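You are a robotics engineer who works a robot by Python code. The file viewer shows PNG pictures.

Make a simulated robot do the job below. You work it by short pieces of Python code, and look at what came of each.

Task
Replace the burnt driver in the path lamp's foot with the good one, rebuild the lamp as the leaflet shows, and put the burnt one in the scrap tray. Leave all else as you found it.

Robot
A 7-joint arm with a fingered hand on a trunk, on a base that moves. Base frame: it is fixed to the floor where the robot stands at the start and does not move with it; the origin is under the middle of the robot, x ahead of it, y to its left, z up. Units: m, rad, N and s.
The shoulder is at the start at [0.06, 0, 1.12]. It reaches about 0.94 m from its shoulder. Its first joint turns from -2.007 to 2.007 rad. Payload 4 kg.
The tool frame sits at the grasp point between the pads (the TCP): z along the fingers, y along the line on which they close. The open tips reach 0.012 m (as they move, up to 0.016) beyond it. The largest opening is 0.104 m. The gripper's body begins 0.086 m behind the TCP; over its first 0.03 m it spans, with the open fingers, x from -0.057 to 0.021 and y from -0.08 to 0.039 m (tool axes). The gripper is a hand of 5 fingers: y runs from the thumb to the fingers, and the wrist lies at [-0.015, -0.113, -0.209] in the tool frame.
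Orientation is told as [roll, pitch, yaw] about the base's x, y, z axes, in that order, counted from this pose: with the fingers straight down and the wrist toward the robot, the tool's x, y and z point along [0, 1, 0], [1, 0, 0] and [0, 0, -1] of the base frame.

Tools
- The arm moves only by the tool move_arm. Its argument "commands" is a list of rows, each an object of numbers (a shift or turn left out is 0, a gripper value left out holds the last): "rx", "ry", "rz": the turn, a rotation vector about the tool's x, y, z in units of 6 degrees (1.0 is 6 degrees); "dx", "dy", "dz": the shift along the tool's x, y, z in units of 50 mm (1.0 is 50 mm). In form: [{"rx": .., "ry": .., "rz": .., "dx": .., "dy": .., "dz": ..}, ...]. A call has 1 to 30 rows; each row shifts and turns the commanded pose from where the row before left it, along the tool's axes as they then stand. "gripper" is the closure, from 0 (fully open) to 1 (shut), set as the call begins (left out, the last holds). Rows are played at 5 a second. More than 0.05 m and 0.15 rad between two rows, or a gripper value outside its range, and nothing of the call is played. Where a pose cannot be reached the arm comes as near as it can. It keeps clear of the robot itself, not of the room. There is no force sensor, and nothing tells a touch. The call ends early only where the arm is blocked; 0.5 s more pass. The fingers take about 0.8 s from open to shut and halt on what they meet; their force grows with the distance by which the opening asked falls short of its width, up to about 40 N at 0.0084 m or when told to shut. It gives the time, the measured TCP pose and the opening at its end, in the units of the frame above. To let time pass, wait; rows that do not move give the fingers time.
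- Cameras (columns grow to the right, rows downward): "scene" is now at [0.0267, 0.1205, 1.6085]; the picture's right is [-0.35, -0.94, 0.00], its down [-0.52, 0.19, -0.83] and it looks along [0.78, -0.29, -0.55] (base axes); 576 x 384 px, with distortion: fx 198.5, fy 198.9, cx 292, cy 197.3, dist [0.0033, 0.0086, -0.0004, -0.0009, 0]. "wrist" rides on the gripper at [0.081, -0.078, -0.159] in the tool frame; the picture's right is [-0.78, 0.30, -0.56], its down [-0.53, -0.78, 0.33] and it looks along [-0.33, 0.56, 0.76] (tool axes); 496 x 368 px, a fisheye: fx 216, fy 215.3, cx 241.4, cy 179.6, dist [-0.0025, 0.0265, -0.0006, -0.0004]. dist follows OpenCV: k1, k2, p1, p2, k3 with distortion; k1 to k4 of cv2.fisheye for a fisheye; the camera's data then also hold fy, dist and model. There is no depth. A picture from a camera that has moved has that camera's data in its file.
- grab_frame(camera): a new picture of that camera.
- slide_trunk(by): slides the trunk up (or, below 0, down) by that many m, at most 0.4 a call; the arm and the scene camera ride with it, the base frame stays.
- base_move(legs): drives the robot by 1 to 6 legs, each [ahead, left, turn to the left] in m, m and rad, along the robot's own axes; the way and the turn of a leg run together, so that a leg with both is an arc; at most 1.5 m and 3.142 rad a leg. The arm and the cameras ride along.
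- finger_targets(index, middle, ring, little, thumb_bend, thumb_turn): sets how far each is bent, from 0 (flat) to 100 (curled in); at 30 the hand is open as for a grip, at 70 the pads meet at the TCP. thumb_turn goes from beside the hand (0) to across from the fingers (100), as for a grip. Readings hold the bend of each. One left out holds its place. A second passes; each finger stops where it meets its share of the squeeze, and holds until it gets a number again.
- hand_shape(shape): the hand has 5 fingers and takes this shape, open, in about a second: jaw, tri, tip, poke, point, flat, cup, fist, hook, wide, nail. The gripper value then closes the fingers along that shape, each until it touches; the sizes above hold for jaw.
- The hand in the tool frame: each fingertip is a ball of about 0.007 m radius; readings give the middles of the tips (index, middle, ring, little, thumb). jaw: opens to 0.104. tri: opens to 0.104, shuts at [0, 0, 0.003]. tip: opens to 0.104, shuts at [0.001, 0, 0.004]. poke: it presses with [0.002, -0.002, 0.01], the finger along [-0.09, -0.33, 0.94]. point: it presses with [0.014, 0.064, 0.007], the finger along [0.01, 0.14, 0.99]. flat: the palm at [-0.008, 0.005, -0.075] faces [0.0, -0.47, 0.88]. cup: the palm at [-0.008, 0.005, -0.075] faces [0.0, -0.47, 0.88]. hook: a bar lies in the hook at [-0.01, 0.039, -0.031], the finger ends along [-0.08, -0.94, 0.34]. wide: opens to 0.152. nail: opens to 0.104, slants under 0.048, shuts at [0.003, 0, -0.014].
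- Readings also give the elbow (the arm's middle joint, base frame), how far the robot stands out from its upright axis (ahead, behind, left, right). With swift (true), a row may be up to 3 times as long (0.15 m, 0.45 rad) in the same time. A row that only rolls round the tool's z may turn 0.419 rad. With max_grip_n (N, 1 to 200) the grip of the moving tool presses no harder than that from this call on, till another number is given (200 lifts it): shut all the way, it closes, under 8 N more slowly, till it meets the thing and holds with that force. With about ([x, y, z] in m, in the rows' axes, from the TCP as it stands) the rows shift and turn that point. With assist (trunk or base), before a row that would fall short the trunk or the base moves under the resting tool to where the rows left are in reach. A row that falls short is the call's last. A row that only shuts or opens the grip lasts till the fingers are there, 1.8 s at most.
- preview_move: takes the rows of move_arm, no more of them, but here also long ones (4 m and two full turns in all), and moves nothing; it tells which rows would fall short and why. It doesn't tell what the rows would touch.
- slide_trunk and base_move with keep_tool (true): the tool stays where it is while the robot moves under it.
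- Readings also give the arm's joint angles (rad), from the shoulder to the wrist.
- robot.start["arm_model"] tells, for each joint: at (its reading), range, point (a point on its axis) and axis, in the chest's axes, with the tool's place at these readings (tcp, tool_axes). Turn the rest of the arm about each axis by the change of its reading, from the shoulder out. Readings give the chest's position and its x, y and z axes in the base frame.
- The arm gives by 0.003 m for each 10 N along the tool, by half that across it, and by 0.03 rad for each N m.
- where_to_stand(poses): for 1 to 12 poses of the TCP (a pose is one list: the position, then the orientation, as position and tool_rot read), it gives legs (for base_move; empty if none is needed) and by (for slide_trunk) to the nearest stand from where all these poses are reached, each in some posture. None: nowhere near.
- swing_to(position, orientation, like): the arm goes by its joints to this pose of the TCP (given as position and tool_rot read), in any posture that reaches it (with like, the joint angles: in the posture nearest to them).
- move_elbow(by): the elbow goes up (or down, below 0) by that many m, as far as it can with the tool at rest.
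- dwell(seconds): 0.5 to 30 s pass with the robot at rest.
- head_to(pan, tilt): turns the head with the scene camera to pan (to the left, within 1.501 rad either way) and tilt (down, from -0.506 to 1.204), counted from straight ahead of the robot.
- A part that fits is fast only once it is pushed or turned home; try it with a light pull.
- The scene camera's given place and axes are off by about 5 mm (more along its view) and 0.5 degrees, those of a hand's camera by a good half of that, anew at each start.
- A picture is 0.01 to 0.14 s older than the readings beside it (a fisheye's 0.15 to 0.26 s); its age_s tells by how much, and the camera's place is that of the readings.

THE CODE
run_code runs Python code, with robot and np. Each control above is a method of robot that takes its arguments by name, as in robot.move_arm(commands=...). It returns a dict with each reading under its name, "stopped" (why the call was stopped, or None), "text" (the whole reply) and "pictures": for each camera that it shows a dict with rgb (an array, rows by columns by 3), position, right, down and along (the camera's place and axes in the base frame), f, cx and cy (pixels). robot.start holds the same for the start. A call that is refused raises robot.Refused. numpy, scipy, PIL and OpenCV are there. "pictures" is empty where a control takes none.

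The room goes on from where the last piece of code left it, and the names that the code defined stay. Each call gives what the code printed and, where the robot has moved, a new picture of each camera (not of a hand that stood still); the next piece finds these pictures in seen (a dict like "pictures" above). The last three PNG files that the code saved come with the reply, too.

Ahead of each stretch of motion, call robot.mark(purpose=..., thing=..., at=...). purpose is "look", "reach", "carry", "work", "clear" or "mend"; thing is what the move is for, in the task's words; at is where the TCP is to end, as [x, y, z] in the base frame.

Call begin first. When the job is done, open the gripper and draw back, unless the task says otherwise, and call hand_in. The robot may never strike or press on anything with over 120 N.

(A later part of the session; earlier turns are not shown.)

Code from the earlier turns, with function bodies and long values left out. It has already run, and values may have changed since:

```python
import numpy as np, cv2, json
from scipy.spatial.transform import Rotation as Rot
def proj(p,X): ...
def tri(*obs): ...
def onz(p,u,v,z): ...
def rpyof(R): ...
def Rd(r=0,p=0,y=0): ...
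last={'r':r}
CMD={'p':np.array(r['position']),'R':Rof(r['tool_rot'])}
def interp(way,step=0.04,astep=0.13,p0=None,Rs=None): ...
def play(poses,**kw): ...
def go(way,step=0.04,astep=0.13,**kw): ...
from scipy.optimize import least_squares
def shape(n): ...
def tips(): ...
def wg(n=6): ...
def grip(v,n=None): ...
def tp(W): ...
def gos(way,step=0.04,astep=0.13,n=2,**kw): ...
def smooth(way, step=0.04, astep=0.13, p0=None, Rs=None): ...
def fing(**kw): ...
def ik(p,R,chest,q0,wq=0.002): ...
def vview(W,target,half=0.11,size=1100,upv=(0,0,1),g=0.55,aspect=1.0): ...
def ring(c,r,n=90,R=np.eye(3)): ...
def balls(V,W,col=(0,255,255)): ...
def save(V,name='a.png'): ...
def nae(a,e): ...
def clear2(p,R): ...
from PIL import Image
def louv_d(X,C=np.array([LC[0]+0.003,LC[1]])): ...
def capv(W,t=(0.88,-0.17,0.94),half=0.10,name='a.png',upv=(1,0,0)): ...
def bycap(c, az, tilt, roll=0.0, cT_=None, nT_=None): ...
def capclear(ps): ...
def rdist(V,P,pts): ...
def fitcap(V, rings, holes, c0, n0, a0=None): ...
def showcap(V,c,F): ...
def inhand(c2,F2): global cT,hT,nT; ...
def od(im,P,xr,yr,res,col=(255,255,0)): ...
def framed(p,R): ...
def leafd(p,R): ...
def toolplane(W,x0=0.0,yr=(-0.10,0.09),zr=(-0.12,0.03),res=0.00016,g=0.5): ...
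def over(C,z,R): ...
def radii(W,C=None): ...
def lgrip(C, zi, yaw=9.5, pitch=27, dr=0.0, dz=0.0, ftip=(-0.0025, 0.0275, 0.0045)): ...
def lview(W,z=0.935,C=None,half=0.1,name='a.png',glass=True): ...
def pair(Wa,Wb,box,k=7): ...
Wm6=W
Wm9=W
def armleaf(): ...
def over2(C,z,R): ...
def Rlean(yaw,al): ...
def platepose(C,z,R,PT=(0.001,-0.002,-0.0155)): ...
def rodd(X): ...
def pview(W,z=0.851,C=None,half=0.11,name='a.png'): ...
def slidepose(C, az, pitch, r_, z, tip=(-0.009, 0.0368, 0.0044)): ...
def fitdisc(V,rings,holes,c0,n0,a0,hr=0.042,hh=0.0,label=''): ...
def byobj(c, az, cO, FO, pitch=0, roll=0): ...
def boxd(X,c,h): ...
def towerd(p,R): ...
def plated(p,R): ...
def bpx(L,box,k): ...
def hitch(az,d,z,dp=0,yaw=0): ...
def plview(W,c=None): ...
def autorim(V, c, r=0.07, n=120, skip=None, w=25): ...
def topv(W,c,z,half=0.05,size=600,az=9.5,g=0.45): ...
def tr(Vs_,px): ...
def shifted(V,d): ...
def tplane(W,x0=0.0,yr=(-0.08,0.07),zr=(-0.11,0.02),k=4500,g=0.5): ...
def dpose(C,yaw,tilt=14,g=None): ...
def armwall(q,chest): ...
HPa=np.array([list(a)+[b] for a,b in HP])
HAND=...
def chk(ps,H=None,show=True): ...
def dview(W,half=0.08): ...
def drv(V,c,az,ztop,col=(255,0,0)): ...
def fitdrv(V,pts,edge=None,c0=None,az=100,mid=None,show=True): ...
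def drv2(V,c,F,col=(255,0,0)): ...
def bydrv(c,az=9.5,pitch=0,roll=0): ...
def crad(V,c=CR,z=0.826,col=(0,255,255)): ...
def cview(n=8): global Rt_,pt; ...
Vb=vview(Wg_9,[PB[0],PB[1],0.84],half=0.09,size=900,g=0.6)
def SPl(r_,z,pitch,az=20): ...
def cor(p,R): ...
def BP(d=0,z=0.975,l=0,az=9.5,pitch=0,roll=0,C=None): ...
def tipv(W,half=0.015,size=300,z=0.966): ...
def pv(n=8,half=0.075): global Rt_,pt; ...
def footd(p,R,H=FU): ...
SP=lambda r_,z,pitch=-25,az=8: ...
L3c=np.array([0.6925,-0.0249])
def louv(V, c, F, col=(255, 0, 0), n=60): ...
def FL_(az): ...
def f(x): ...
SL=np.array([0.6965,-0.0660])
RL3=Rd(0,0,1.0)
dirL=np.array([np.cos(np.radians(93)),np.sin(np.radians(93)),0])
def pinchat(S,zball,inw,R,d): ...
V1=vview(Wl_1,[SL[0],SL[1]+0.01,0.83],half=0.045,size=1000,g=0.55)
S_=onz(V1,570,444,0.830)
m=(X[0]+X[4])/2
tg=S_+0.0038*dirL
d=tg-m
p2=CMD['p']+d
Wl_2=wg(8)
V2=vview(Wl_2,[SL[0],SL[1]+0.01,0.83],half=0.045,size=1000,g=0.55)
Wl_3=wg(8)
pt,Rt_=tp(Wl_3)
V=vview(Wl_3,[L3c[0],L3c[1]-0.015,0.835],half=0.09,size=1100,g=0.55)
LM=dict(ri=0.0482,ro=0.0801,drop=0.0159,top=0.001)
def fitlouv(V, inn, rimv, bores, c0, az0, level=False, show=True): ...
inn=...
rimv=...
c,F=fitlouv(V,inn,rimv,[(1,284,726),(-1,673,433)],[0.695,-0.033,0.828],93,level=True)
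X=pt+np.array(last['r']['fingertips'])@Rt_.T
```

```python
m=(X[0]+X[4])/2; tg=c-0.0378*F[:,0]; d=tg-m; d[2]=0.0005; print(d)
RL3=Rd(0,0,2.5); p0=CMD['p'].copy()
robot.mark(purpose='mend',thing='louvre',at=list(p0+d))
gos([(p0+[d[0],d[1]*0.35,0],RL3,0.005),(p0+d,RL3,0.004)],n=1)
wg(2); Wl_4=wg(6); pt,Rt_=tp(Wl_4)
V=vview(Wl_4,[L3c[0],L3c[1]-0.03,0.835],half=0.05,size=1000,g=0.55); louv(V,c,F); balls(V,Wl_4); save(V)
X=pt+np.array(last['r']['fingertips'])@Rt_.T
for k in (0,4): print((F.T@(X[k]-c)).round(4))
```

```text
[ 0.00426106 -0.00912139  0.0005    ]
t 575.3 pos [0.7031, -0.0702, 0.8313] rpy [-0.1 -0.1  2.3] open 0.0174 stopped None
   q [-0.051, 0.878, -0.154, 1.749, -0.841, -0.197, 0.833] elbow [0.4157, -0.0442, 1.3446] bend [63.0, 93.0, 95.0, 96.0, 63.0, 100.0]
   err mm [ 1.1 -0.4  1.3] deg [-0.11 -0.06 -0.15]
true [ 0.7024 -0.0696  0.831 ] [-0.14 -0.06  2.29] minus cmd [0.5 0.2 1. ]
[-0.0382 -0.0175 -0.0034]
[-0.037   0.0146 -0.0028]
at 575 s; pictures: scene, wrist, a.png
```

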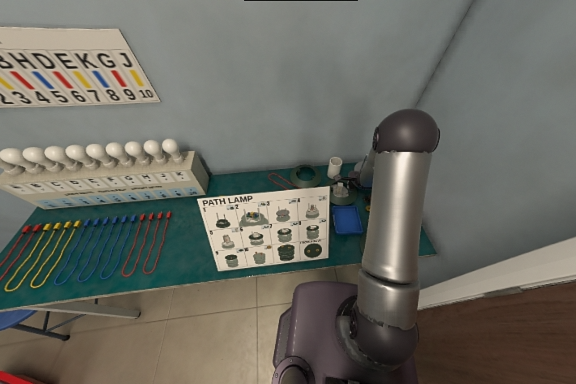

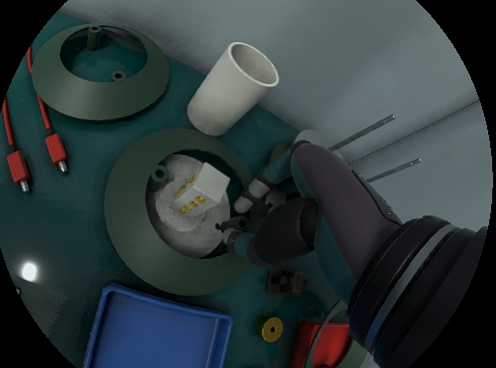

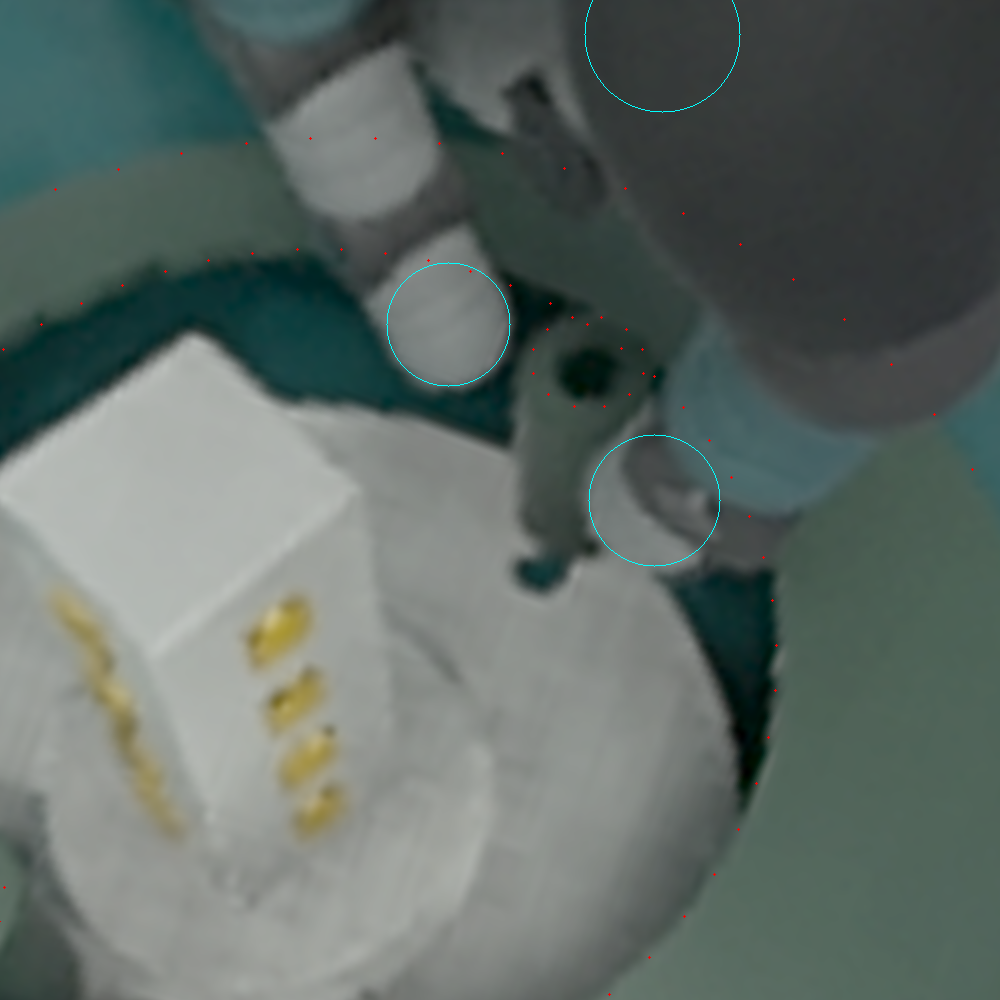

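```python
gos([(CMD['p']+[-0.0008,-0.0009,0],RL3,0.004)],n=0)
grip(1.0,6)
if last['r']['opening']>0.007: grip(1.0,14)
wg(2); Wl_5=wg(6); pt,Rt_=tp(Wl_5)
V=vview(Wl_5,[L3c[0],L3c[1]-0.03,0.835],half=0.05,size=1000,g=0.55); louv(V,c,F); balls(V,Wl_5); save(V)
X=pt+np.array(last['r']['fingertips'])@Rt_.T
for k in (0,4): print((F.T@(X[k]-c)).round(4))
```

```text
t 575.8 pos [0.7015, -0.0703, 0.8321] rpy [-0.2 -0.1  2.3] open 0.0181 stopped None
   q [-0.052, 0.878, -0.157, 1.751, -0.838, -0.201, 0.831] elbow [0.416, -0.0468, 1.3413] bend [63.0, 93.0, 95.0, 96.0, 63.0, 100.0]
   err mm [0.3 0.4 2.1] deg [-0.17 -0.12 -0.21]
t 576.6 pos [0.7022, -0.0702, 0.8314] rpy [-0.2  0.   2.3] open 0.0096 stopped None
   q [-0.051, 0.878, -0.157, 1.752, -0.84, -0.201, 0.831] elbow [0.4167, -0.0462, 1.3414] bend [66.0, 94.0, 96.0, 97.0, 67.0, 100.0]
tips [[0.0002, 0.0121, 0.0043], [-0.0086, -0.004, -0.0489], [-0.0245, -0.007, -0.0564], [-0.0363, -0.0078, -0.0637], [0.0014, -0.0112, 0.0034]] open 0.0096
t 577.5 pos [0.7023, -0.0703, 0.8314] rpy [-0.2 -0.1  2.3] open 0.0081 stopped None
   q [-0.051, 0.878, -0.159, 1.752, -0.84, -0.202, 0.831] elbow [0.4167, -0.0462, 1.3414] bend [67.0, 99.0, 100.0, 100.0, 67.0, 100.0]
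tips [[0.0014, 0.0104, 0.004], [-0.0094, -0.0033, -0.057], [-0.0238, -0.0067, -0.0639], [-0.0363, -0.007, -0.0691], [-0.0009, -0.0097, 0.0028]] open 0.0081
true [ 0.7008 -0.0713  0.8301] [-0.11 -0.04  2.3 ] minus cmd [-0.4 -0.6  0.1]
[-0.0383 -0.0113 -0.0043]
[-0.04    0.0089 -0.0031]
at 577 s; pictures: scene, wrist, a.png
```

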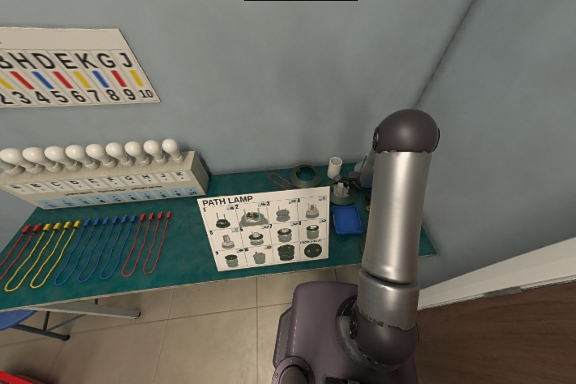

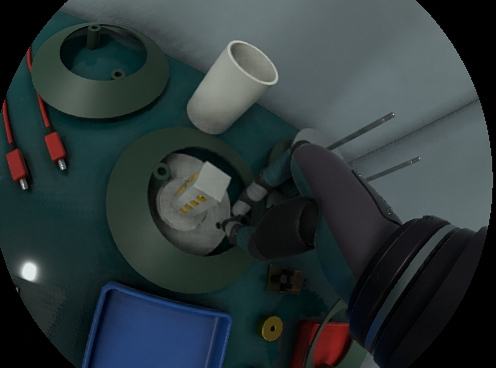

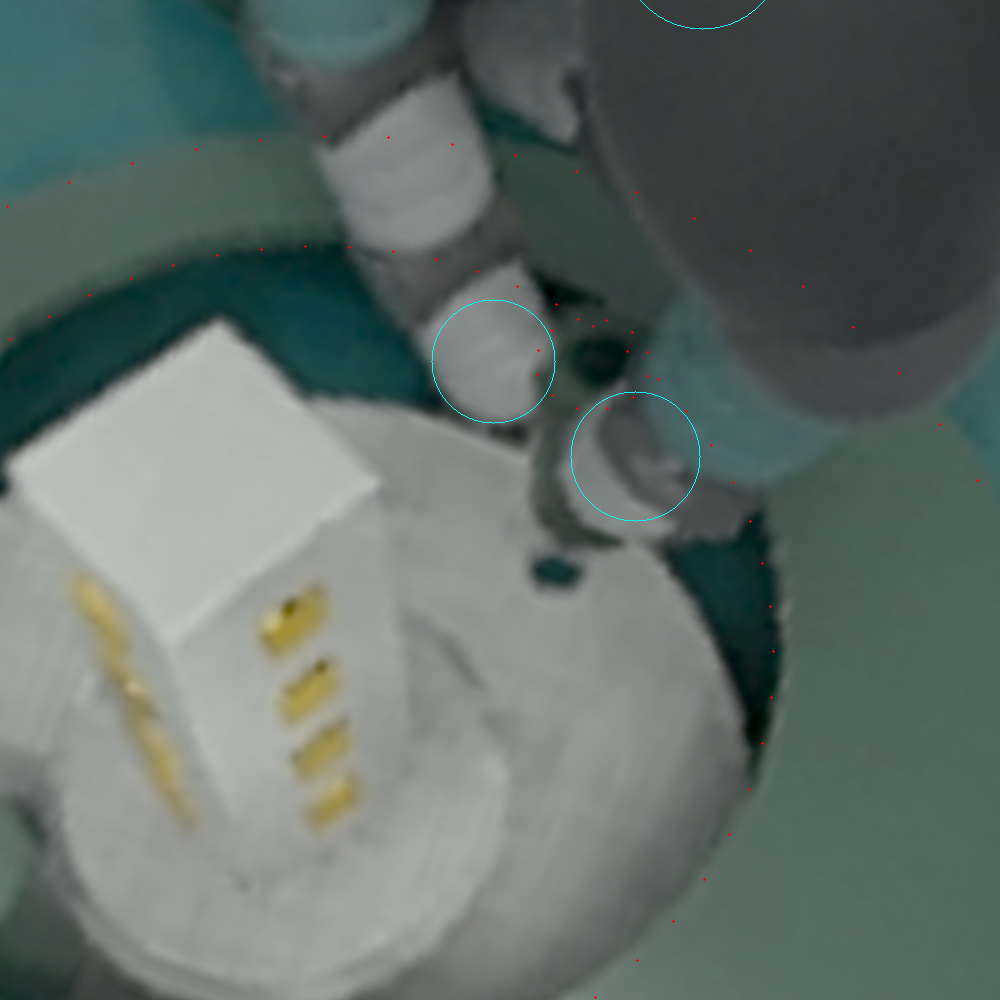

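```python
robot.mark(purpose='carry',thing='louvre',at=list(CMD['p']+[0,0,0.07]))
cL0,FL0=c.copy(),F.copy()
gos([(CMD['p']+[0,0,0.014],RL3,0.004)],n=1); tips()
wg(2); Wl_6=wg(8); pt,Rt_=tp(Wl_6)
V=vview(Wl_6,[L3c[0],L3c[1]-0.015,0.845],half=0.09,size=1100,g=0.55); louv(V,cL0+[0,-0.001,0.014],FL0); balls(V,Wl_6); save(V)
```

```text
t 579.1 pos [0.7013, -0.0724, 0.8453] rpy [-0.2 -0.1  2.3] open 0.0049 stopped None
   q [-0.012, 0.838, -0.112, 1.761, -0.878, -0.164, 0.84] elbow [0.406, -0.0548, 1.3518] bend [71.0, 99.0, 100.0, 100.0, 69.0, 100.0]
   err mm [ 0.1 -1.7  1.3] deg [-0.17 -0.12 -0.21]
tips [[0.0019, 0.0064, 0.0026], [-0.008, -0.0044, -0.056], [-0.0253, -0.0062, -0.0623], [-0.036, -0.0071, -0.0684], [-0.0002, -0.0054, 0.0017]] open 0.0049
true [ 0.7016 -0.0728  0.8449] [-0.01 -0.04  2.28] minus cmd [ 0.5 -2.1  0.9]
at 579 s; pictures: scene, wrist, a.png
```

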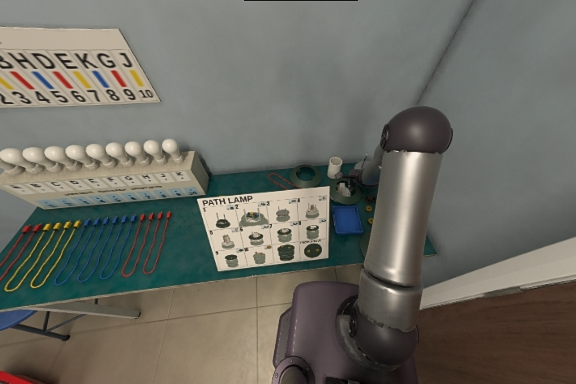

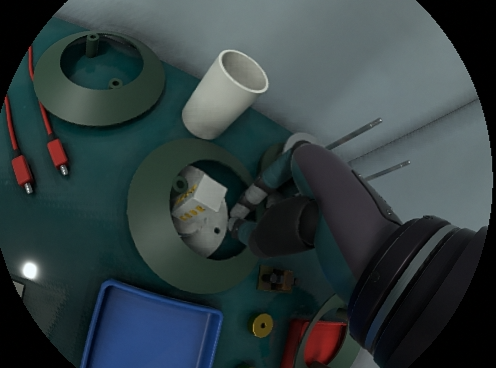

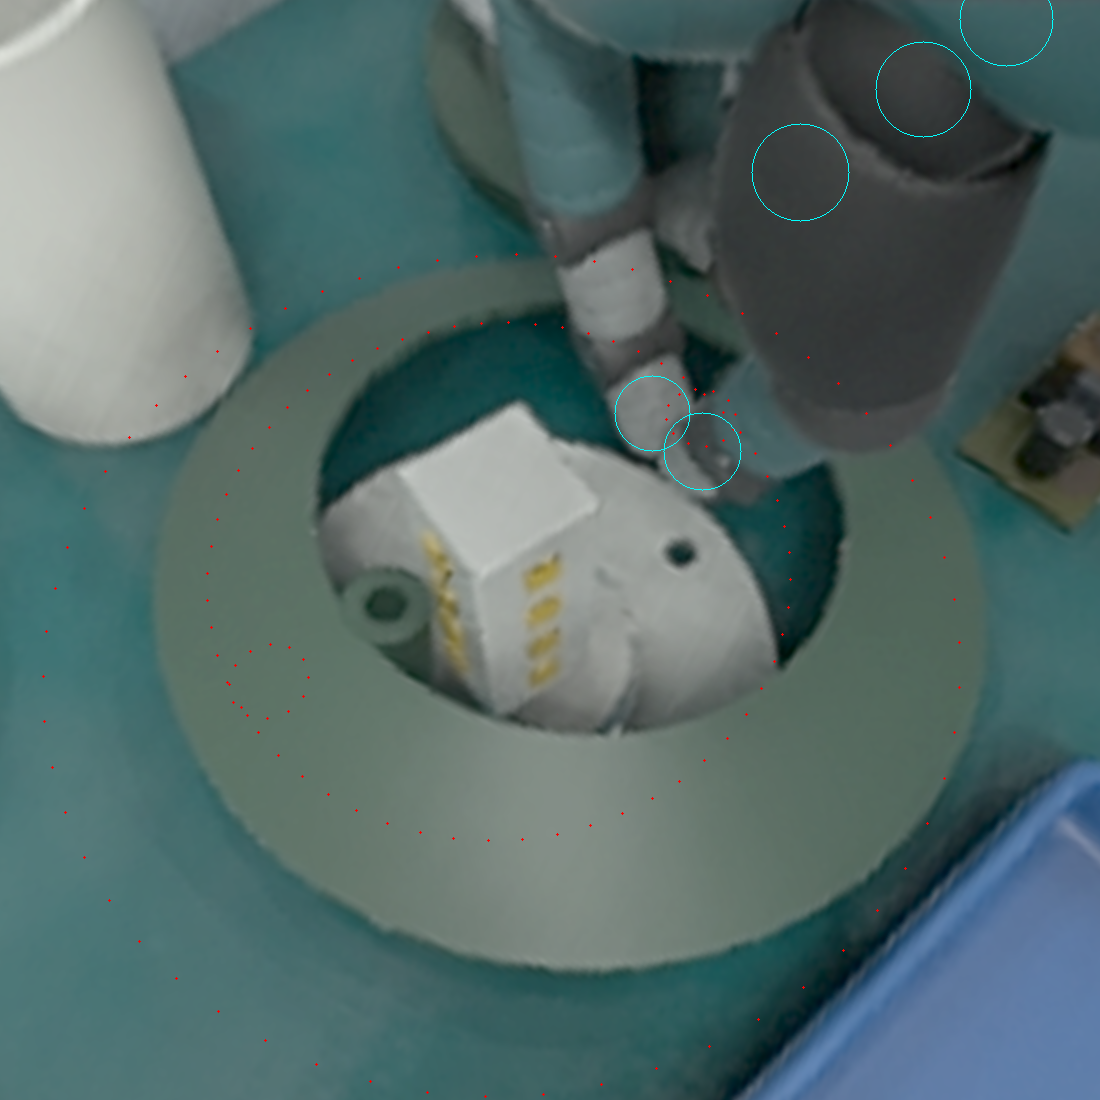

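```python
import linecache
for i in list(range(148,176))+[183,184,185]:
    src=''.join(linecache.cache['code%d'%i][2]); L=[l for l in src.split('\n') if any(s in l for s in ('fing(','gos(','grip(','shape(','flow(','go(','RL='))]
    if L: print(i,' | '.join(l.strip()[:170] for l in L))
Image.fromarray(np.hstack([tplane(w,yr=(-0.07,0.07),zr=(-0.07,0.03),k=6000) for w in (Wm6,Wm9)])).save('b.png')
inn=[(318,500),(335,430),(380,370),(450,325),(520,305),(838,480),(845,540),(825,620),(770,680),(690,722),(600,735),(510,722),(420,685)]
rimv=[(155,600),(175,490),(235,395),(320,315),(420,268),(490,258),(945,455),(980,540),(988,630),(965,740),(905,840),(820,910),(710,958),(590,972),(470,958),(350,910),(250,830),(185,725)]
c,F=fitlouv(V,inn,rimv,[(1,385,604)],[0.695,-0.05,0.828],93)
print(onz(V,680,553,0.8035),[onz(V,u,v,0.866) for u,v in [(400,470),(522,402),(600,503),(480,578)]])
```

```text
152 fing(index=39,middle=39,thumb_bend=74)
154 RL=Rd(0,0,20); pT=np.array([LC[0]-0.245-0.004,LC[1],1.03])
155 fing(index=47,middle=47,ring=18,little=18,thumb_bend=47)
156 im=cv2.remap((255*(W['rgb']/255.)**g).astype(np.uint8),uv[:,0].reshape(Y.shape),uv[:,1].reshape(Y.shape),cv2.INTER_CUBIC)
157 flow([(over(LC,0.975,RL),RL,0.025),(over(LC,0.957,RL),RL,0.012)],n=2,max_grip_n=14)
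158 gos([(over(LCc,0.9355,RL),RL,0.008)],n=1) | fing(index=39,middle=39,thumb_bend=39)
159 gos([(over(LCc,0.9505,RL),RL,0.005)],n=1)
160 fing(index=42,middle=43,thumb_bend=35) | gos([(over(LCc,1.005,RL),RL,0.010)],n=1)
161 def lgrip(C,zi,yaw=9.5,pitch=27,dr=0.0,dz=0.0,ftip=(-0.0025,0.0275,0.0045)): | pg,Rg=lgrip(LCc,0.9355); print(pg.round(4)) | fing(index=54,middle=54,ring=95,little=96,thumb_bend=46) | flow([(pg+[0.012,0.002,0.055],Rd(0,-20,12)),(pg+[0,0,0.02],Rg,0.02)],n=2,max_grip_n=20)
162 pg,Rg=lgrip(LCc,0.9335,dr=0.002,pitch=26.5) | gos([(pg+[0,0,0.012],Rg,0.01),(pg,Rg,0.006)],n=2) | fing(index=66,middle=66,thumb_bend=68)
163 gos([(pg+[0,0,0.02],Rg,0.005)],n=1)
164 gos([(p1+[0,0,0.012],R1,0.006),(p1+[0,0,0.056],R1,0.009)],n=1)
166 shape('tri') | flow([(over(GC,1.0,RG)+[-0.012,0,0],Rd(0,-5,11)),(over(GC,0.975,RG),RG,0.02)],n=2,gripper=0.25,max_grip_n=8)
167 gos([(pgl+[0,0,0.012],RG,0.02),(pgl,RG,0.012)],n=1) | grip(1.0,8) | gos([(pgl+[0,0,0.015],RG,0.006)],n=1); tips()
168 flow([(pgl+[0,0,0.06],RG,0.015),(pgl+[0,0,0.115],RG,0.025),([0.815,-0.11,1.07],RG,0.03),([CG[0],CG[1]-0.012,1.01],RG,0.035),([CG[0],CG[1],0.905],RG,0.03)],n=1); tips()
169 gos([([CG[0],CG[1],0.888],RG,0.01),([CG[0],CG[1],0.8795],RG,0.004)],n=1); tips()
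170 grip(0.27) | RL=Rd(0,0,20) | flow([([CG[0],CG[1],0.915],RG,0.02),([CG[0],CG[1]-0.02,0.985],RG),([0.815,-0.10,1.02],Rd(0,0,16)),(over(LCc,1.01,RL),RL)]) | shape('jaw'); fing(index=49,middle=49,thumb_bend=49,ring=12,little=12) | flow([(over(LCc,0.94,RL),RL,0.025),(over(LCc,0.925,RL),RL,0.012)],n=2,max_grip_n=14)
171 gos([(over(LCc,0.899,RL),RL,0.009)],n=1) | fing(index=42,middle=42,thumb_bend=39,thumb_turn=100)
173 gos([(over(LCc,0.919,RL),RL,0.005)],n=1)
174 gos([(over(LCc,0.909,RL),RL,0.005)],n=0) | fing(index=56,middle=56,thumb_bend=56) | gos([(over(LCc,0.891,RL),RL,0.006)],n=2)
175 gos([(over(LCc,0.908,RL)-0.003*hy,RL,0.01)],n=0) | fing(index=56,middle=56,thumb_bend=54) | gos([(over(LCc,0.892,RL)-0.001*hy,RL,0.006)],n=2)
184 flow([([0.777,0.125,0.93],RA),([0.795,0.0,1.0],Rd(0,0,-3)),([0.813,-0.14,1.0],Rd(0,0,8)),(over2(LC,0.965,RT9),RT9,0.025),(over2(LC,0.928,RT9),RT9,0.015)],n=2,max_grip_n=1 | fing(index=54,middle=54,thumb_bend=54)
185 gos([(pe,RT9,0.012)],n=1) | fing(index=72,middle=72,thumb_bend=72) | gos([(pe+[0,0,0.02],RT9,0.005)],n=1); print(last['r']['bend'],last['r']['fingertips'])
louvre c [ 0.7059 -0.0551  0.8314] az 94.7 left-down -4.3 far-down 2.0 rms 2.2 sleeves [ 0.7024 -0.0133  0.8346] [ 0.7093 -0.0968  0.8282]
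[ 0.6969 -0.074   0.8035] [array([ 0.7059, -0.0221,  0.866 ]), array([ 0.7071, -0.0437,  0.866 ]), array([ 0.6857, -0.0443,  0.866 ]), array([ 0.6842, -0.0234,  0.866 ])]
at 579 s; pictures: b.png
```

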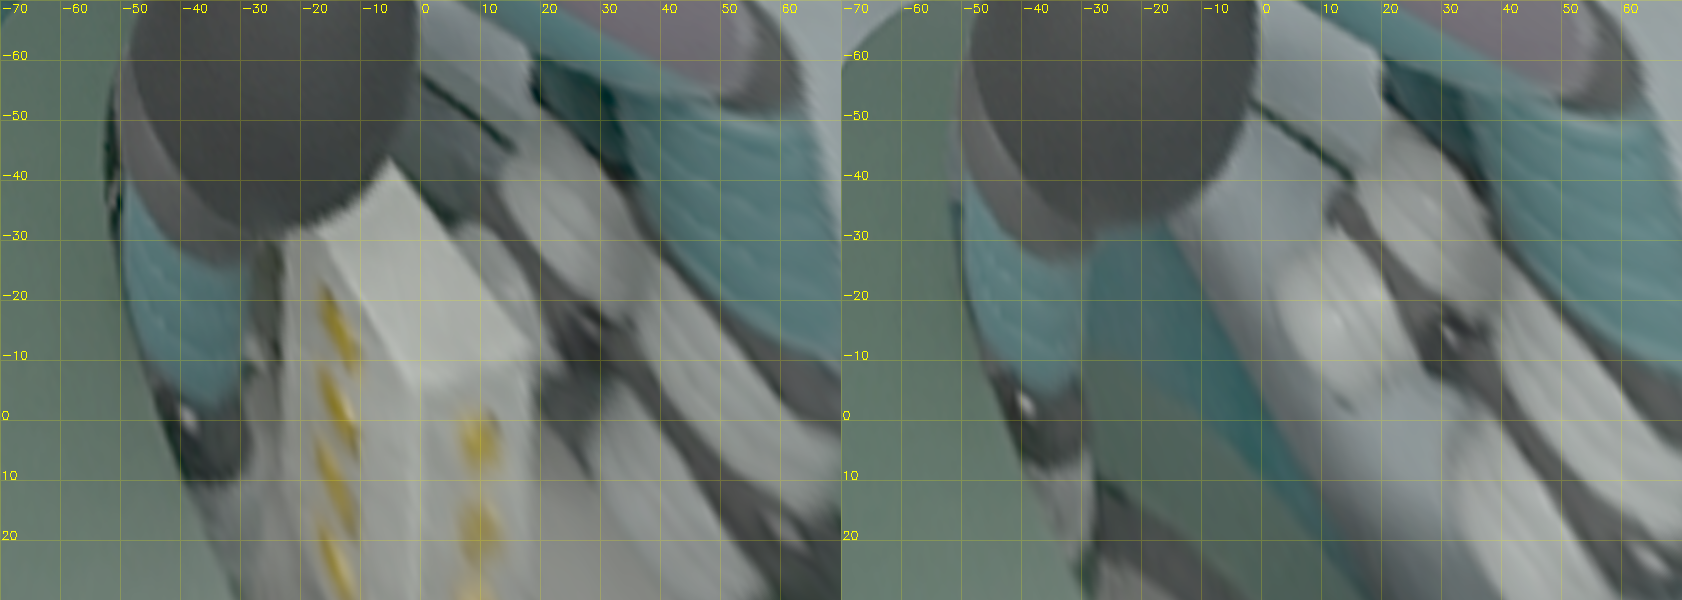

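```python
cL3,FL3=c.copy(),F.copy(); LEDc=np.array([0.6957,-0.0334])
SLP=np.arctan2(0.0159,0.0801-0.0482)
def sheet(c,F,phi,s):
    # phi: angle in the louvre's frame from the left sleeve (90 = near side); s along the sheet from the inner edge
    e=F@np.array([np.cos(np.radians(phi)),np.sin(np.radians(phi)),0]); u=F[:,2]
    d=e*np.cos(SLP)-u*np.sin(SLP); n=e*np.sin(SLP)+u*np.cos(SLP); return c+0.0482*e+s*d,d,n
FT=np.array([0.002,0.0235,0.004])
def clamp(c,F,phi,s,gap=0.0,tw=0,a=31):
    P,d,n=sheet(c,F,phi,s); Q=Rot.from_rotvec(n*np.radians(tw)).as_matrix(); d=Q@d; a=np.radians(a)
    y=-(n*np.cos(a)+d*np.sin(a)); z=d*np.cos(a)-n*np.sin(a); R=np.array([np.cross(y,z),y,z]).T
    return P-(0.009+gap)*n-R@FT,R
def seg(a,b,ra,rb,n=5): return [list(np.array(a)+(np.array(b)-np.array(a))*t)+[ra+(rb-ra)*t] for t in np.linspace(0,1,n)]
HC=[]
for x in (0.006,-0.011):
    HC+=seg((x,0.0235,0.004),(x,0.031,-0.011),0.007,0.008)+seg((x,0.031,-0.011),(x,0.038,-0.033),0.008,0.0095)+seg((x,0.038,-0.033),(x,0.028,-0.076),0.010,0.011)
for x,dz in ((-0.026,0),(-0.04,-0.01)):
    HC+=seg((x-0.002,0.026,-0.078+dz),(x,0.014,-0.038+dz),0.011,0.010)+seg((x,0.014,-0.038+dz),(x,-0.008,-0.045+dz),0.009,0.008)
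HT=seg((0.001,-0.012,0.003),(0.005,-0.023,-0.015),0.007,0.008)+seg((0.005,-0.023,-0.015),(0.005,-0.028,-0.04),0.008,0.01)+seg((0.005,-0.028,-0.055),(0.005,-0.026,-0.08),0.018,0.018,3)
HC=np.array(HC); HT=np.array(HT); HCL=np.vstack([HC,HT,HAND[-4:],HPa[6:]])
def louvd(X,c,F):
    v=(X-c)@F; r_=np.hypot(v[:,0],v[:,1]); P=np.c_[r_,v[:,2]]; a=np.array([0.0482,-0.001]); b=np.array([0.0801,-0.0169]); t=np.clip((P-a)@(b-a)/((b-a)@(b-a)),0,1)
    d=np.linalg.norm(P-a-t[:,None]*(b-a),axis=1)-0.001
    for s in (1,-1): d=np.minimum(d,np.hypot(np.maximum(np.hypot(v[:,0]-s*0.042,v[:,1])-0.007,0),np.maximum(np.abs(v[:,2]+0.013)-0.014,0)))
    return d
def ledd(X,C=None):
    C=LEDc if C is None else C; r_=np.linalg.norm(X[:,:2]-C,axis=1)
    return np.minimum(boxd(X,[C[0],C[1],0.833],[0.011,0.011,0.033]),np.minimum(np.hypot(np.maximum(r_-0.049,0),np.maximum(X[:,2]-0.8035,0)),np.hypot(np.maximum(r_-0.025,0),np.maximum(X[:,2]-0.807,0))))
def cl(p,R,c,F,H=HCL):
    X=p+H[:,:3]@R.T; a=louvd(X,c,F)-H[:,3]; b=ledd(X)-H[:,3]; return round(a.min(),4),int(a.argmin()),round(b.min(),4),int(b.argmin())
chest=np.array(last['r']['chest position']); qn=np.array(last['r']['joint angles'])
for phi in (100,110,118):
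    for tw in (0,-8,-15):
        p,R=clamp(cL3,FL3,phi,0.013,0.0025,tw); q,e=ik(p,R,chest,qn); print(phi,tw,p.round(3),np.degrees(rpyof(R)).round(0),cl(p,R,cL3,FL3),round(e,3),q.round(2))
```

```text
100 0 [ 0.636 -0.076  0.833] [ 6. 34. 18.] (np.float64(-0.0003), 19, np.float64(0.0022), 12) 0.0 [ 0.41  1.01  0.5   1.45 -0.47  0.77 -0.04]
100 -8 [ 0.636 -0.074  0.833] [10. 34. 13.] (np.float64(-0.0012), 21, np.float64(0.0073), 0) 0.0 [ 0.45  1.03  0.52  1.44 -0.42  0.78  0.02]
100 -15 [ 0.636 -0.073  0.833] [13. 35.  9.] (np.float64(-0.0029), 21, np.float64(0.0073), 0) 0.0 [ 0.49  1.04  0.54  1.44 -0.39  0.78  0.07]
110 0 [ 0.641 -0.087  0.832] [ 6. 33. 28.] (np.float64(-0.0003), 19, np.float64(0.0045), 13) 0.0 [ 0.44  1.04  0.53  1.42 -0.49  0.8  -0.22]
110 -8 [ 0.64  -0.086  0.832] [10. 33. 23.] (np.float64(-0.0012), 21, np.float64(0.0082), 0) 0.0 [ 0.47  1.06  0.55  1.4  -0.44  0.82 -0.16]
110 -15 [ 0.64  -0.085  0.832] [13. 34. 19.] (np.float64(-0.0029), 21, np.float64(0.0082), 0) 0.0 [ 0.5   1.08  0.56  1.38 -0.4   0.84 -0.11]
118 0 [ 0.646 -0.096  0.831] [ 6. 32. 36.] (np.float64(-0.0003), 19, np.float64(0.0061), 13) 0.0 [ 0.46  1.06  0.56  1.39 -0.51  0.82 -0.37]
118 -8 [ 0.645 -0.095  0.831] [10. 33. 31.] (np.float64(-0.0012), 21, np.float64(0.0091), 1) 0.0 [ 0.48  1.08  0.57  1.36 -0.46  0.86 -0.31]
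118 -15 [ 0.645 -0.094  0.831] [14. 33. 27.] (np.float64(-0.0029), 21, np.float64(0.0092), 1) 0.0 [ 0.51  1.1   0.58  1.33 -0.41  0.89 -0.25]
at 579 s; pictures: none, as the robot has not moved
```

```python
FT=np.array([0.002,0.0205,0.004]); HC[:,1]+=0.0012*(HC[:,2]>-0.04)*(HC[:,0]>-0.02); HCL=np.vstack([HC,HT,HAND[-4:],HPa[6:]])
def insertion(c,F,phi,tw,s=0.014,a=26):
    p,R=clamp(c,F,phi,s,0,tw,a); P,d,n=sheet(c,F,phi,s); d=Rot.from_rotvec(n*np.radians(tw)).as_matrix()@d; h=d.copy(); h[2]=0; h/=np.linalg.norm(h)
    p1=p-0.013*d-0.001*n; p2=p-0.021*d+0.001*n
    return [(p2+[0,0,0.035]+0.002*h,R,0.02),(p2+[0,0,0.008]-0.001*h,R,0.008),(p2-0.001*h,R,0.005),(p1,R,0.005),(p,R,0.005)]
for phi,tw in ((106,-4),(110,-6),(115,-8)):
    way=insertion(cL3,FL3,phi,tw); print(phi,tw,np.degrees(rpyof(way[-1][1])).round(0))
    for p,R in interp(way[1:],p0=way[0][0],Rs=way[0][1]): print('  ',p.round(3),cl(p,R,cL3,FL3))
```

```text
106 -4 [ 8. 38. 22.]
   [ 0.657 -0.078  0.872] (np.float64(0.0162), 15, np.float64(0.0054), 10)
   [ 0.658 -0.077  0.865] (np.float64(0.0102), 15, np.float64(0.0029), 10)
   [ 0.659 -0.077  0.858] (np.float64(0.0051), 15, np.float64(0.0026), 10)
   [ 0.659 -0.077  0.851] (np.float64(0.002), 15, np.float64(0.0024), 10)
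   [ 0.659 -0.077  0.847] (np.float64(0.0016), 15, np.float64(0.0024), 10)
   [ 0.659 -0.077  0.843] (np.float64(0.0028), 15, np.float64(0.0024), 10)
   [ 0.656 -0.078  0.841] (np.float64(0.0021), 15, np.float64(0.0026), 11)
   [ 0.652 -0.079  0.838] (np.float64(0.0026), 16, np.float64(0.0029), 12)
   [ 0.648 -0.08   0.837] (np.float64(0.0021), 17, np.float64(0.0038), 13)
   [ 0.644 -0.081  0.835] (np.float64(0.0015), 18, np.float64(0.0044), 13)
   [ 0.64  -0.082  0.833] (np.float64(0.001), 19, np.float64(0.0053), 13)
110 -6 [ 9. 38. 25.]
   [ 0.659 -0.082  0.871] (np.float64(0.0158), 15, np.float64(0.0071), 10)
   [ 0.66  -0.081  0.864] (np.float64(0.0098), 15, np.float64(0.005), 10)
   [ 0.66  -0.081  0.858] (np.float64(0.0045), 15, np.float64(0.0047), 10)
   [ 0.661 -0.081  0.851] (np.float64(0.0013), 15, np.float64(0.0045), 10)
   [ 0.661 -0.081  0.847] (np.float64(0.001), 15, np.float64(0.0045), 10)
   [ 0.661 -0.081  0.843] (np.float64(0.0023), 15, np.float64(0.0045), 10)
   [ 0.658 -0.082  0.84 ] (np.float64(0.0019), 15, np.float64(0.0048), 11)
   [ 0.654 -0.083  0.838] (np.float64(0.0025), 16, np.float64(0.0052), 12)
   [ 0.65  -0.084  0.836] (np.float64(0.0019), 17, np.float64(0.0062), 12)
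   [ 0.646 -0.085  0.835] (np.float64(0.0014), 18, np.float64(0.0067), 13)
   [ 0.642 -0.086  0.833] (np.float64(0.0008), 19, np.float64(0.0079), 13)
115 -8 [11. 38. 29.]
   [ 0.662 -0.086  0.871] (np.float64(0.0154), 15, np.float64(0.0088), 10)
   [ 0.662 -0.086  0.864] (np.float64(0.0093), 15, np.float64(0.0069), 10)
   [ 0.663 -0.086  0.857] (np.float64(0.0039), 15, np.float64(0.0067), 10)
   [ 0.664 -0.085  0.85 ] (np.float64(0.0005), 15, np.float64(0.0065), 10)
   [ 0.664 -0.085  0.846] (np.float64(0.0003), 15, np.float64(0.0065), 10)
   [ 0.664 -0.085  0.842] (np.float64(0.0018), 15, np.float64(0.0065), 10)
   [ 0.66  -0.086  0.84 ] (np.float64(0.0018), 15, np.float64(0.0069), 11)
   [ 0.657 -0.087  0.837] (np.float64(0.0023), 16, np.float64(0.0075), 12)
   [ 0.653 -0.089  0.836] (np.float64(0.0018), 17, np.float64(0.0084), 12)
   [ 0.649 -0.09   0.834] (np.float64(0.0013), 18, np.float64(0.0083), 0)
   [ 0.645 -0.091  0.832] (np.float64(0.0006), 21, np.float64(0.0083), 1)
at 579 s; pictures: none, as the robot has not moved
```

```python
def insertion(c,F,phi,tw,s=0.014,a=26):
    p,R=clamp(c,F,phi,s,0,tw,a); P,d,n=sheet(c,F,phi,s); d=Rot.from_rotvec(n*np.radians(tw)).as_matrix()@d; h=d.copy(); h[2]=0; h/=np.linalg.norm(h)
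    p1=p-0.013*d-0.0015*n; p2=p-0.021*d
    return [(p2+[0,0,0.03]-0.002*h,R,0.02),(p2+[0,0,0.008]-0.003*h,R,0.008),(p2-0.002*h,R,0.005),(p1,R,0.005),(p,R,0.005)]
way=insertion(cL3,FL3,110,-6)
robot.mark(purpose='mend',thing='louvre',at=list(way[-1][0]))
go([(CMD['p']+[-0.012,-0.004,0.045],Rd(0,3,5),0.02)])
shape('tri')
ps=smooth([(way[0][0]+[0.012,0,0.014],Rd(5,20,15)),way[0]],astep=0.11); print([cl(p,R,cL3,FL3)[2] for p,R in ps]); chk(ps,HCL)
play(ps+[ps[-1]],gripper=0.65,max_grip_n=20); tips()
wg(2); Wl_7=wg(8); pt,Rt_=tp(Wl_7)
V=vview(Wl_7,[cL3[0]-0.01,cL3[1]-0.005,0.835],half=0.09,size=1100,g=0.55,upv=(1,0,0)); louv(V,cL3,FL3); balls(V,Wl_7); save(V)
```

```text
t 580.6 pos [0.6906, -0.0747, 0.8906] rpy [-0.1  2.6  4.9] open 0.0 stopped None
   q [0.37, 0.747, 0.363, 1.777, -1.065, 0.115, 0.773] elbow [0.3673, -0.1453, 1.3784] bend [70.0, 100.0, 100.0, 100.0, 70.0, 100.0]
   err mm [ 1.4 -0.   1.6] deg [-0.03 -0.37 -0.13]
tri 0.0934 [34.0, 37.0, 96.0, 97.0, 32.0, 97.0] [[0.0077, 0.0516, 0.0046], [-0.0083, 0.0503, 0.0036], [-0.0249, -0.007, -0.0576], [-0.0359, -0.0077, -0.063], [-0.0002, -0.0553, 0.003]]
[np.float64(0.0213), np.float64(0.0208), np.float64(0.0197), np.float64(0.0181), np.float64(0.0156), np.float64(0.0119), np.float64(0.0066)]
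7 {'plate': (0.055, 6), 'tower': (0.013, 6), 'rods': (0.048, 6), 'foot': (0.069, 6), 'back': (0.158, 6), 'right': (0.198, 6), 'leaf': (0.081, 0), 'glass': (0.065, 6)}
t 583.6 pos [0.6633, -0.0816, 0.8737] rpy [ 9.6 38.  25.3] open 0.0347 stopped None
   q [0.548, 1.161, 0.862, 1.241, -0.74, 1.14, -0.024] elbow [0.4212, -0.2277, 1.2599] bend [56.0, 55.0, 95.0, 96.0, 57.0, 100.0]
   err mm [ 0.8 -1.2  1.7] deg [ 0.19 -0.01 -0.02]
tips [[0.0094, 0.0258, 0.0037], [-0.0085, 0.0263, 0.0036], [-0.0251, -0.0069, -0.0567], [-0.0366, -0.0078, -0.0615], [-0.001, -0.0259, 0.0027]] open 0.0347
true [ 0.6611 -0.0813  0.8726] [ 9.49 37.98 25.14] minus cmd [-1.5 -0.9  0.6]
at 584 s; pictures: scene, wrist, a.png
```

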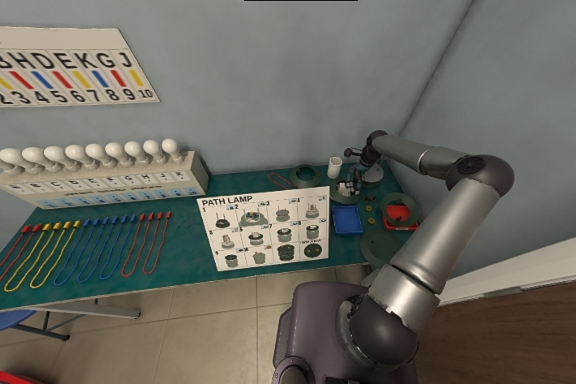

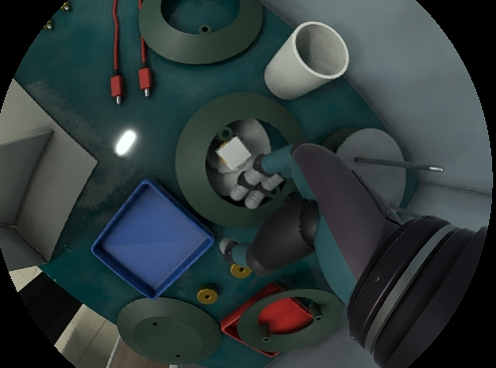

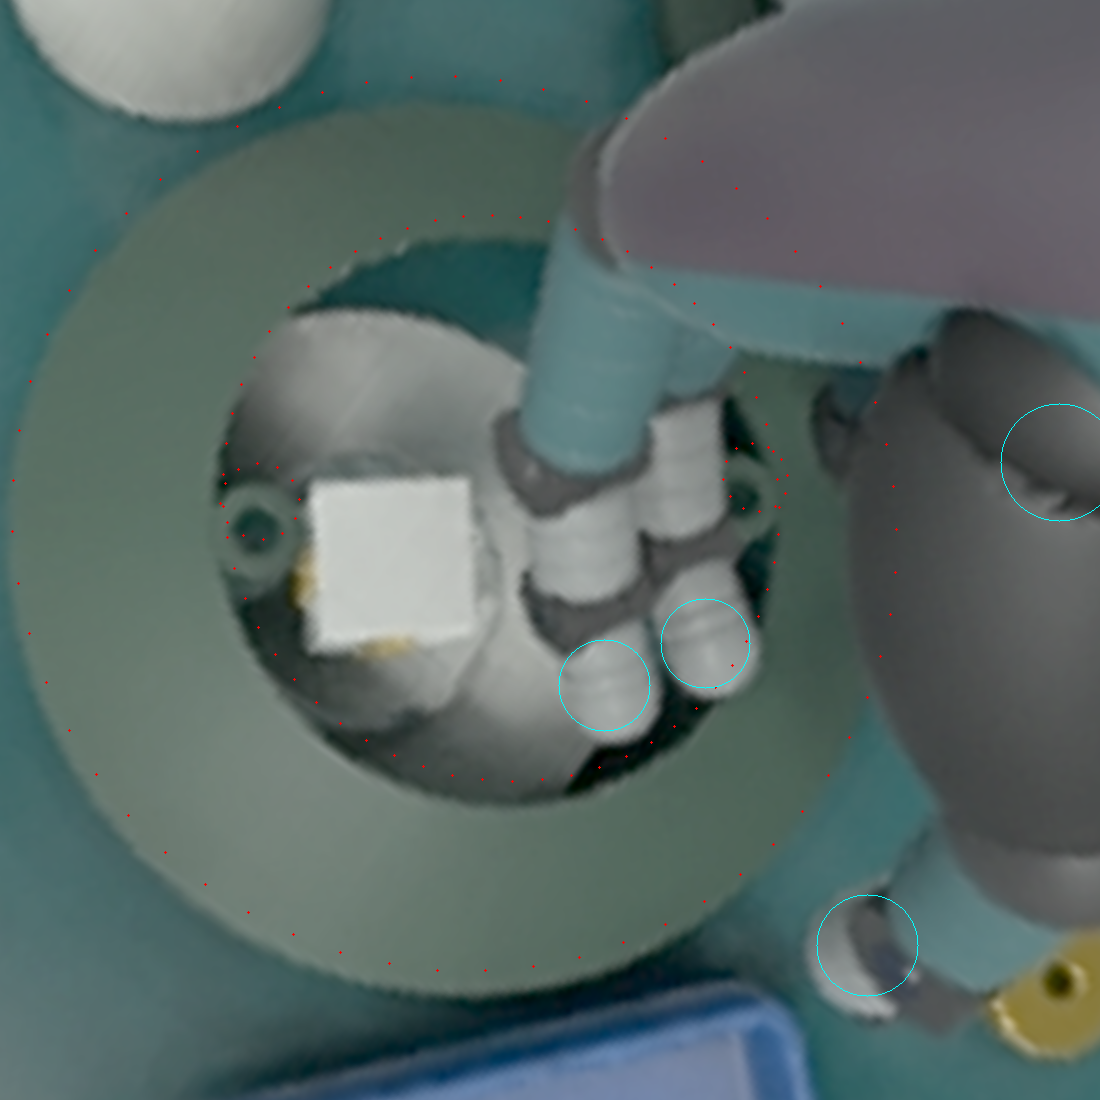

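```python
inn=[(216,480),(232,405),(275,335),(340,278),(420,245),(500,237),(545,242),(740,395),(775,480),(775,560),(690,722),(630,772),(560,798),(490,804),(410,790),(330,745),(265,670),(228,590)]
rimv=[(10,530),(25,410),(80,285),(165,190),(270,130),(380,104),(480,102),(570,120),(865,720),(810,830),(720,922),(610,978),(480,998),(350,975),(220,910),(110,805),(40,680)]
c,F=fitlouv(V,inn,rimv,[(1,254,533),(-1,741,501)],cL3,94)
print([onz(V,u,v,0.866) for u,v in [(310,483),(469,478),(477,632),(312,650)]])
cL3n=c+np.array([0.0008,0.0005,0]); FL3n=F
LEDc=np.mean([onz(V,u,v,0.866)[:2] for u,v in [(310,483),(469,478),(477,632),(312,650)]],0)
FT=np.array([0.0,0.0205,0.004]); HC[HC[:,0]>-0.02,0]+=0.003; HCL=np.vstack([HC,HT,HAND[-4:],HPa[6:]])
way=insertion(cL3n,FL3n,110,-6); b_=CMD['p']-pt
for p,R in interp(way[1:],p0=way[0][0],Rs=way[0][1]): print('  ',p.round(3),cl(p,R,cL3n,FL3n))
print(b_,CMD['p'],way[0][0]+b_,np.degrees(rpyof(way[0][1])))
```

```text
louvre c [ 0.7022 -0.0543  0.8288] az 95.5 left-down -3.6 far-down 2.2 rms 4.6 sleeves [ 0.6982 -0.0126  0.8315] [ 0.7062 -0.0961  0.8262]
[array([ 0.7018, -0.0204,  0.866 ]), array([ 0.7031, -0.0422,  0.866 ]), array([ 0.6817, -0.0434,  0.866 ]), array([ 0.6791, -0.021 ,  0.866 ])]
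   [ 0.66  -0.078  0.863] (np.float64(0.012), 15, np.float64(0.0025), 10)
   [ 0.66  -0.078  0.855] (np.float64(0.0068), 15, np.float64(0.0025), 10)
   [ 0.66  -0.077  0.848] (np.float64(0.004), 15, np.float64(0.0024), 10)
   [ 0.66  -0.078  0.844] (np.float64(0.0036), 15, np.float64(0.0025), 10)
   [ 0.659 -0.078  0.84 ] (np.float64(0.0046), 15, np.float64(0.0025), 10)
   [ 0.655 -0.079  0.838] (np.float64(0.0033), 15, np.float64(0.003), 11)
   [ 0.651 -0.08   0.835] (np.float64(0.0033), 16, np.float64(0.0035), 12)
   [ 0.647 -0.081  0.834] (np.float64(0.0026), 17, np.float64(0.0042), 13)
   [ 0.643 -0.083  0.833] (np.float64(0.0019), 18, np.float64(0.0048), 13)
   [ 0.639 -0.084  0.831] (np.float64(0.0012), 19, np.float64(0.0057), 1)
[ 0.00148894  0.00089323 -0.00060869] [ 0.66254255 -0.08037693  0.87198315] [ 0.66081665 -0.07683242  0.86947009] [ 8.59286162 38.51824884 25.44668805]
at 584 s; pictures: none, as the robot has not moved
```

```python
cL3n[2]=0.8298
way=[(p+b_,R,s) for p,R,s in insertion(cL3n,FL3n,113,-6)]
robot.mark(purpose='reach',thing='louvre',at=list(way[-1][0]))
ps=smooth(way[1:]); print([cl(p-b_,R,cL3n,FL3n)[::2] for p,R in ps])
play(ps+[ps[-1]]); tips()
wg(2); Wl_8=wg(8); pt,Rt_=tp(Wl_8)
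V=vview(Wl_8,[cL3[0]-0.015,cL3[1]-0.005,0.835],half=0.09,size=1100,g=0.55,upv=(1,0,0)); louv(V,c,F); balls(V,Wl_8); save(V)
X=pt+np.array(last['r']['fingertips'])@Rt_.T; print(X.round(4),louvd(X,cL3n,FL3n).round(4),np.linalg.norm(X[:,:2]-cL3n[:2],axis=1).round(4))
```

```text
[(np.float64(0.0121), np.float64(0.0053)), (np.float64(0.0069), np.float64(0.0038)), (np.float64(0.0043), np.float64(0.0026)), (np.float64(0.0039), np.float64(0.0024)), (np.float64(0.0046), np.float64(0.0025)), (np.float64(0.0041), np.float64(0.0029)), (np.float64(0.0035), np.float64(0.0034)), (np.float64(0.003), np.float64(0.0041)), (np.float64(0.0022), np.float64(0.0047)), (np.float64(0.0012), np.float64(0.0063))]
t 586.1 pos [0.6426, -0.0877, 0.8322] rpy [ 8.9 38.2 28.6] open 0.0361 stopped None
   q [0.571, 1.204, 0.841, 1.316, -0.803, 1.059, -0.045] elbow [0.4206, -0.2342, 1.2434] bend [55.0, 55.0, 95.0, 96.0, 56.0, 100.0]
   err mm [ 0.3 -1.4  0.9] deg [ 0.21  0.02 -0.03]
tips [[0.0091, 0.0264, 0.0038], [-0.0085, 0.0263, 0.0036], [-0.0251, -0.0069, -0.0567], [-0.0366, -0.0078, -0.0615], [-0.0008, -0.0275, 0.0026]] open 0.0361
true [ 0.6407 -0.0879  0.8331] [ 8.89 38.22 28.45] minus cmd [-1.7 -1.6  1.8]
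[[ 0.6531 -0.0702  0.8149]
 [ 0.6599 -0.0863  0.813 ]
 [ 0.6803 -0.1046  0.8783]
 [ 0.687  -0.1147  0.8812]
 [ 0.6204 -0.0993  0.848 ]] [0.0107 0.0105 0.0507 0.0555 0.0359] [0.0525 0.0539 0.0556 0.0629 0.0943]
at 586 s; pictures: scene, wrist, a.png
```

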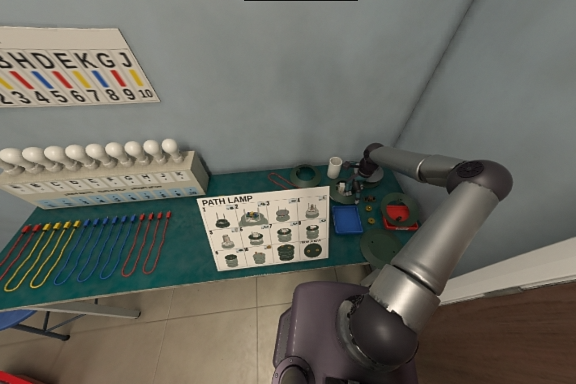

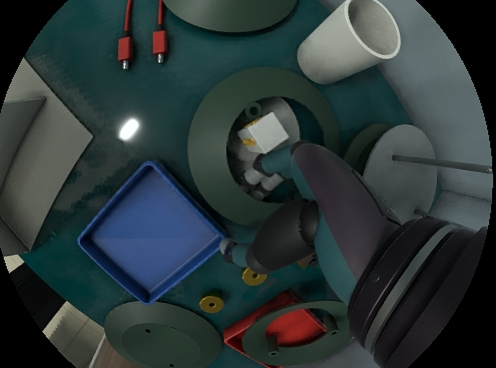

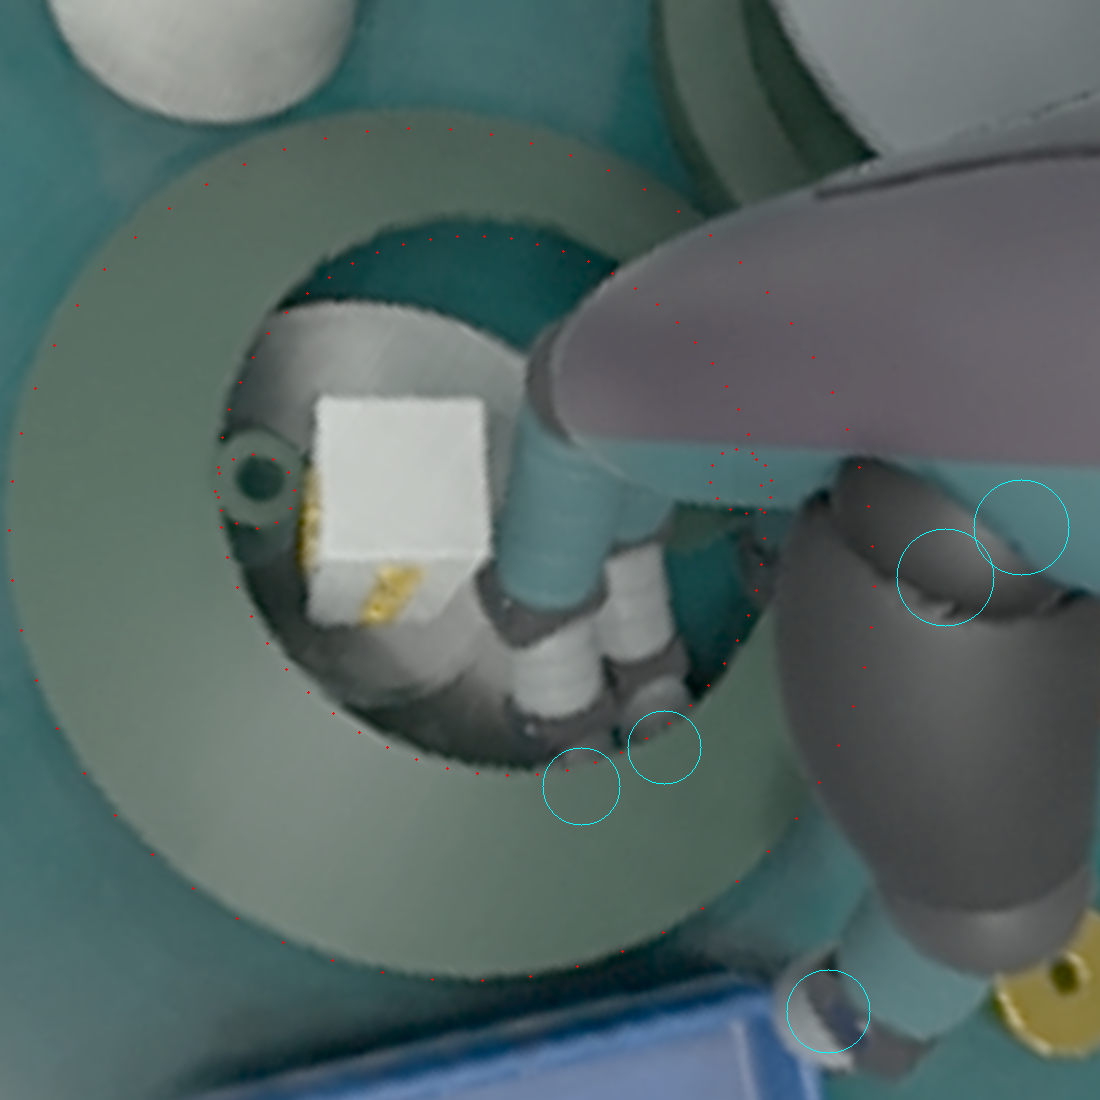

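```python
fing(thumb_bend=77,thumb_turn=100)
wg(2); Wl_9=wg(4)
fing(index=66,middle=66,thumb_bend=79)
wg(2); Wl_10=wg(8); pt,Rt_=tp(Wl_10)
Vs_=[vview(w,[cL3[0]-0.015,cL3[1]-0.005,0.835],half=0.09,size=900,g=0.55,upv=(1,0,0)) for w in (Wl_9,Wl_10)]
for V in Vs_: louv(V,c,F)
balls(V,Wl_10); save(Vs_)
```

```text
bend [55.0, 55.0, 95.0, 96.0, 77.0, 100.0] open 0.0075 
  tips [[0.0091, 0.0264, 0.0038], [-0.0085, 0.0263, 0.0036], [-0.0251, -0.0069, -0.0567], [-0.0366, -0.0078, -0.0615], [0.003, 0.0045, -0.0017]] 
  span [0.0234 0.0252 0.0628 0.0728]
bend [60.0, 60.0, 95.0, 96.0, 76.0, 100.0] open 0.0 
  tips [[0.0058, 0.0176, 0.0055], [-0.0108, 0.0191, 0.0054], [-0.0251, -0.0069, -0.0567], [-0.0366, -0.0078, -0.0615], [0.0027, 0.0076, -0.0031]] 
  span [0.0135 0.0197 0.0621 0.0721]
true [ 0.6407 -0.0873  0.8333] [ 8.97 38.21 28.55] minus cmd [-1.6 -1.   1.9]
at 588 s; pictures: scene, wrist, a.png
```

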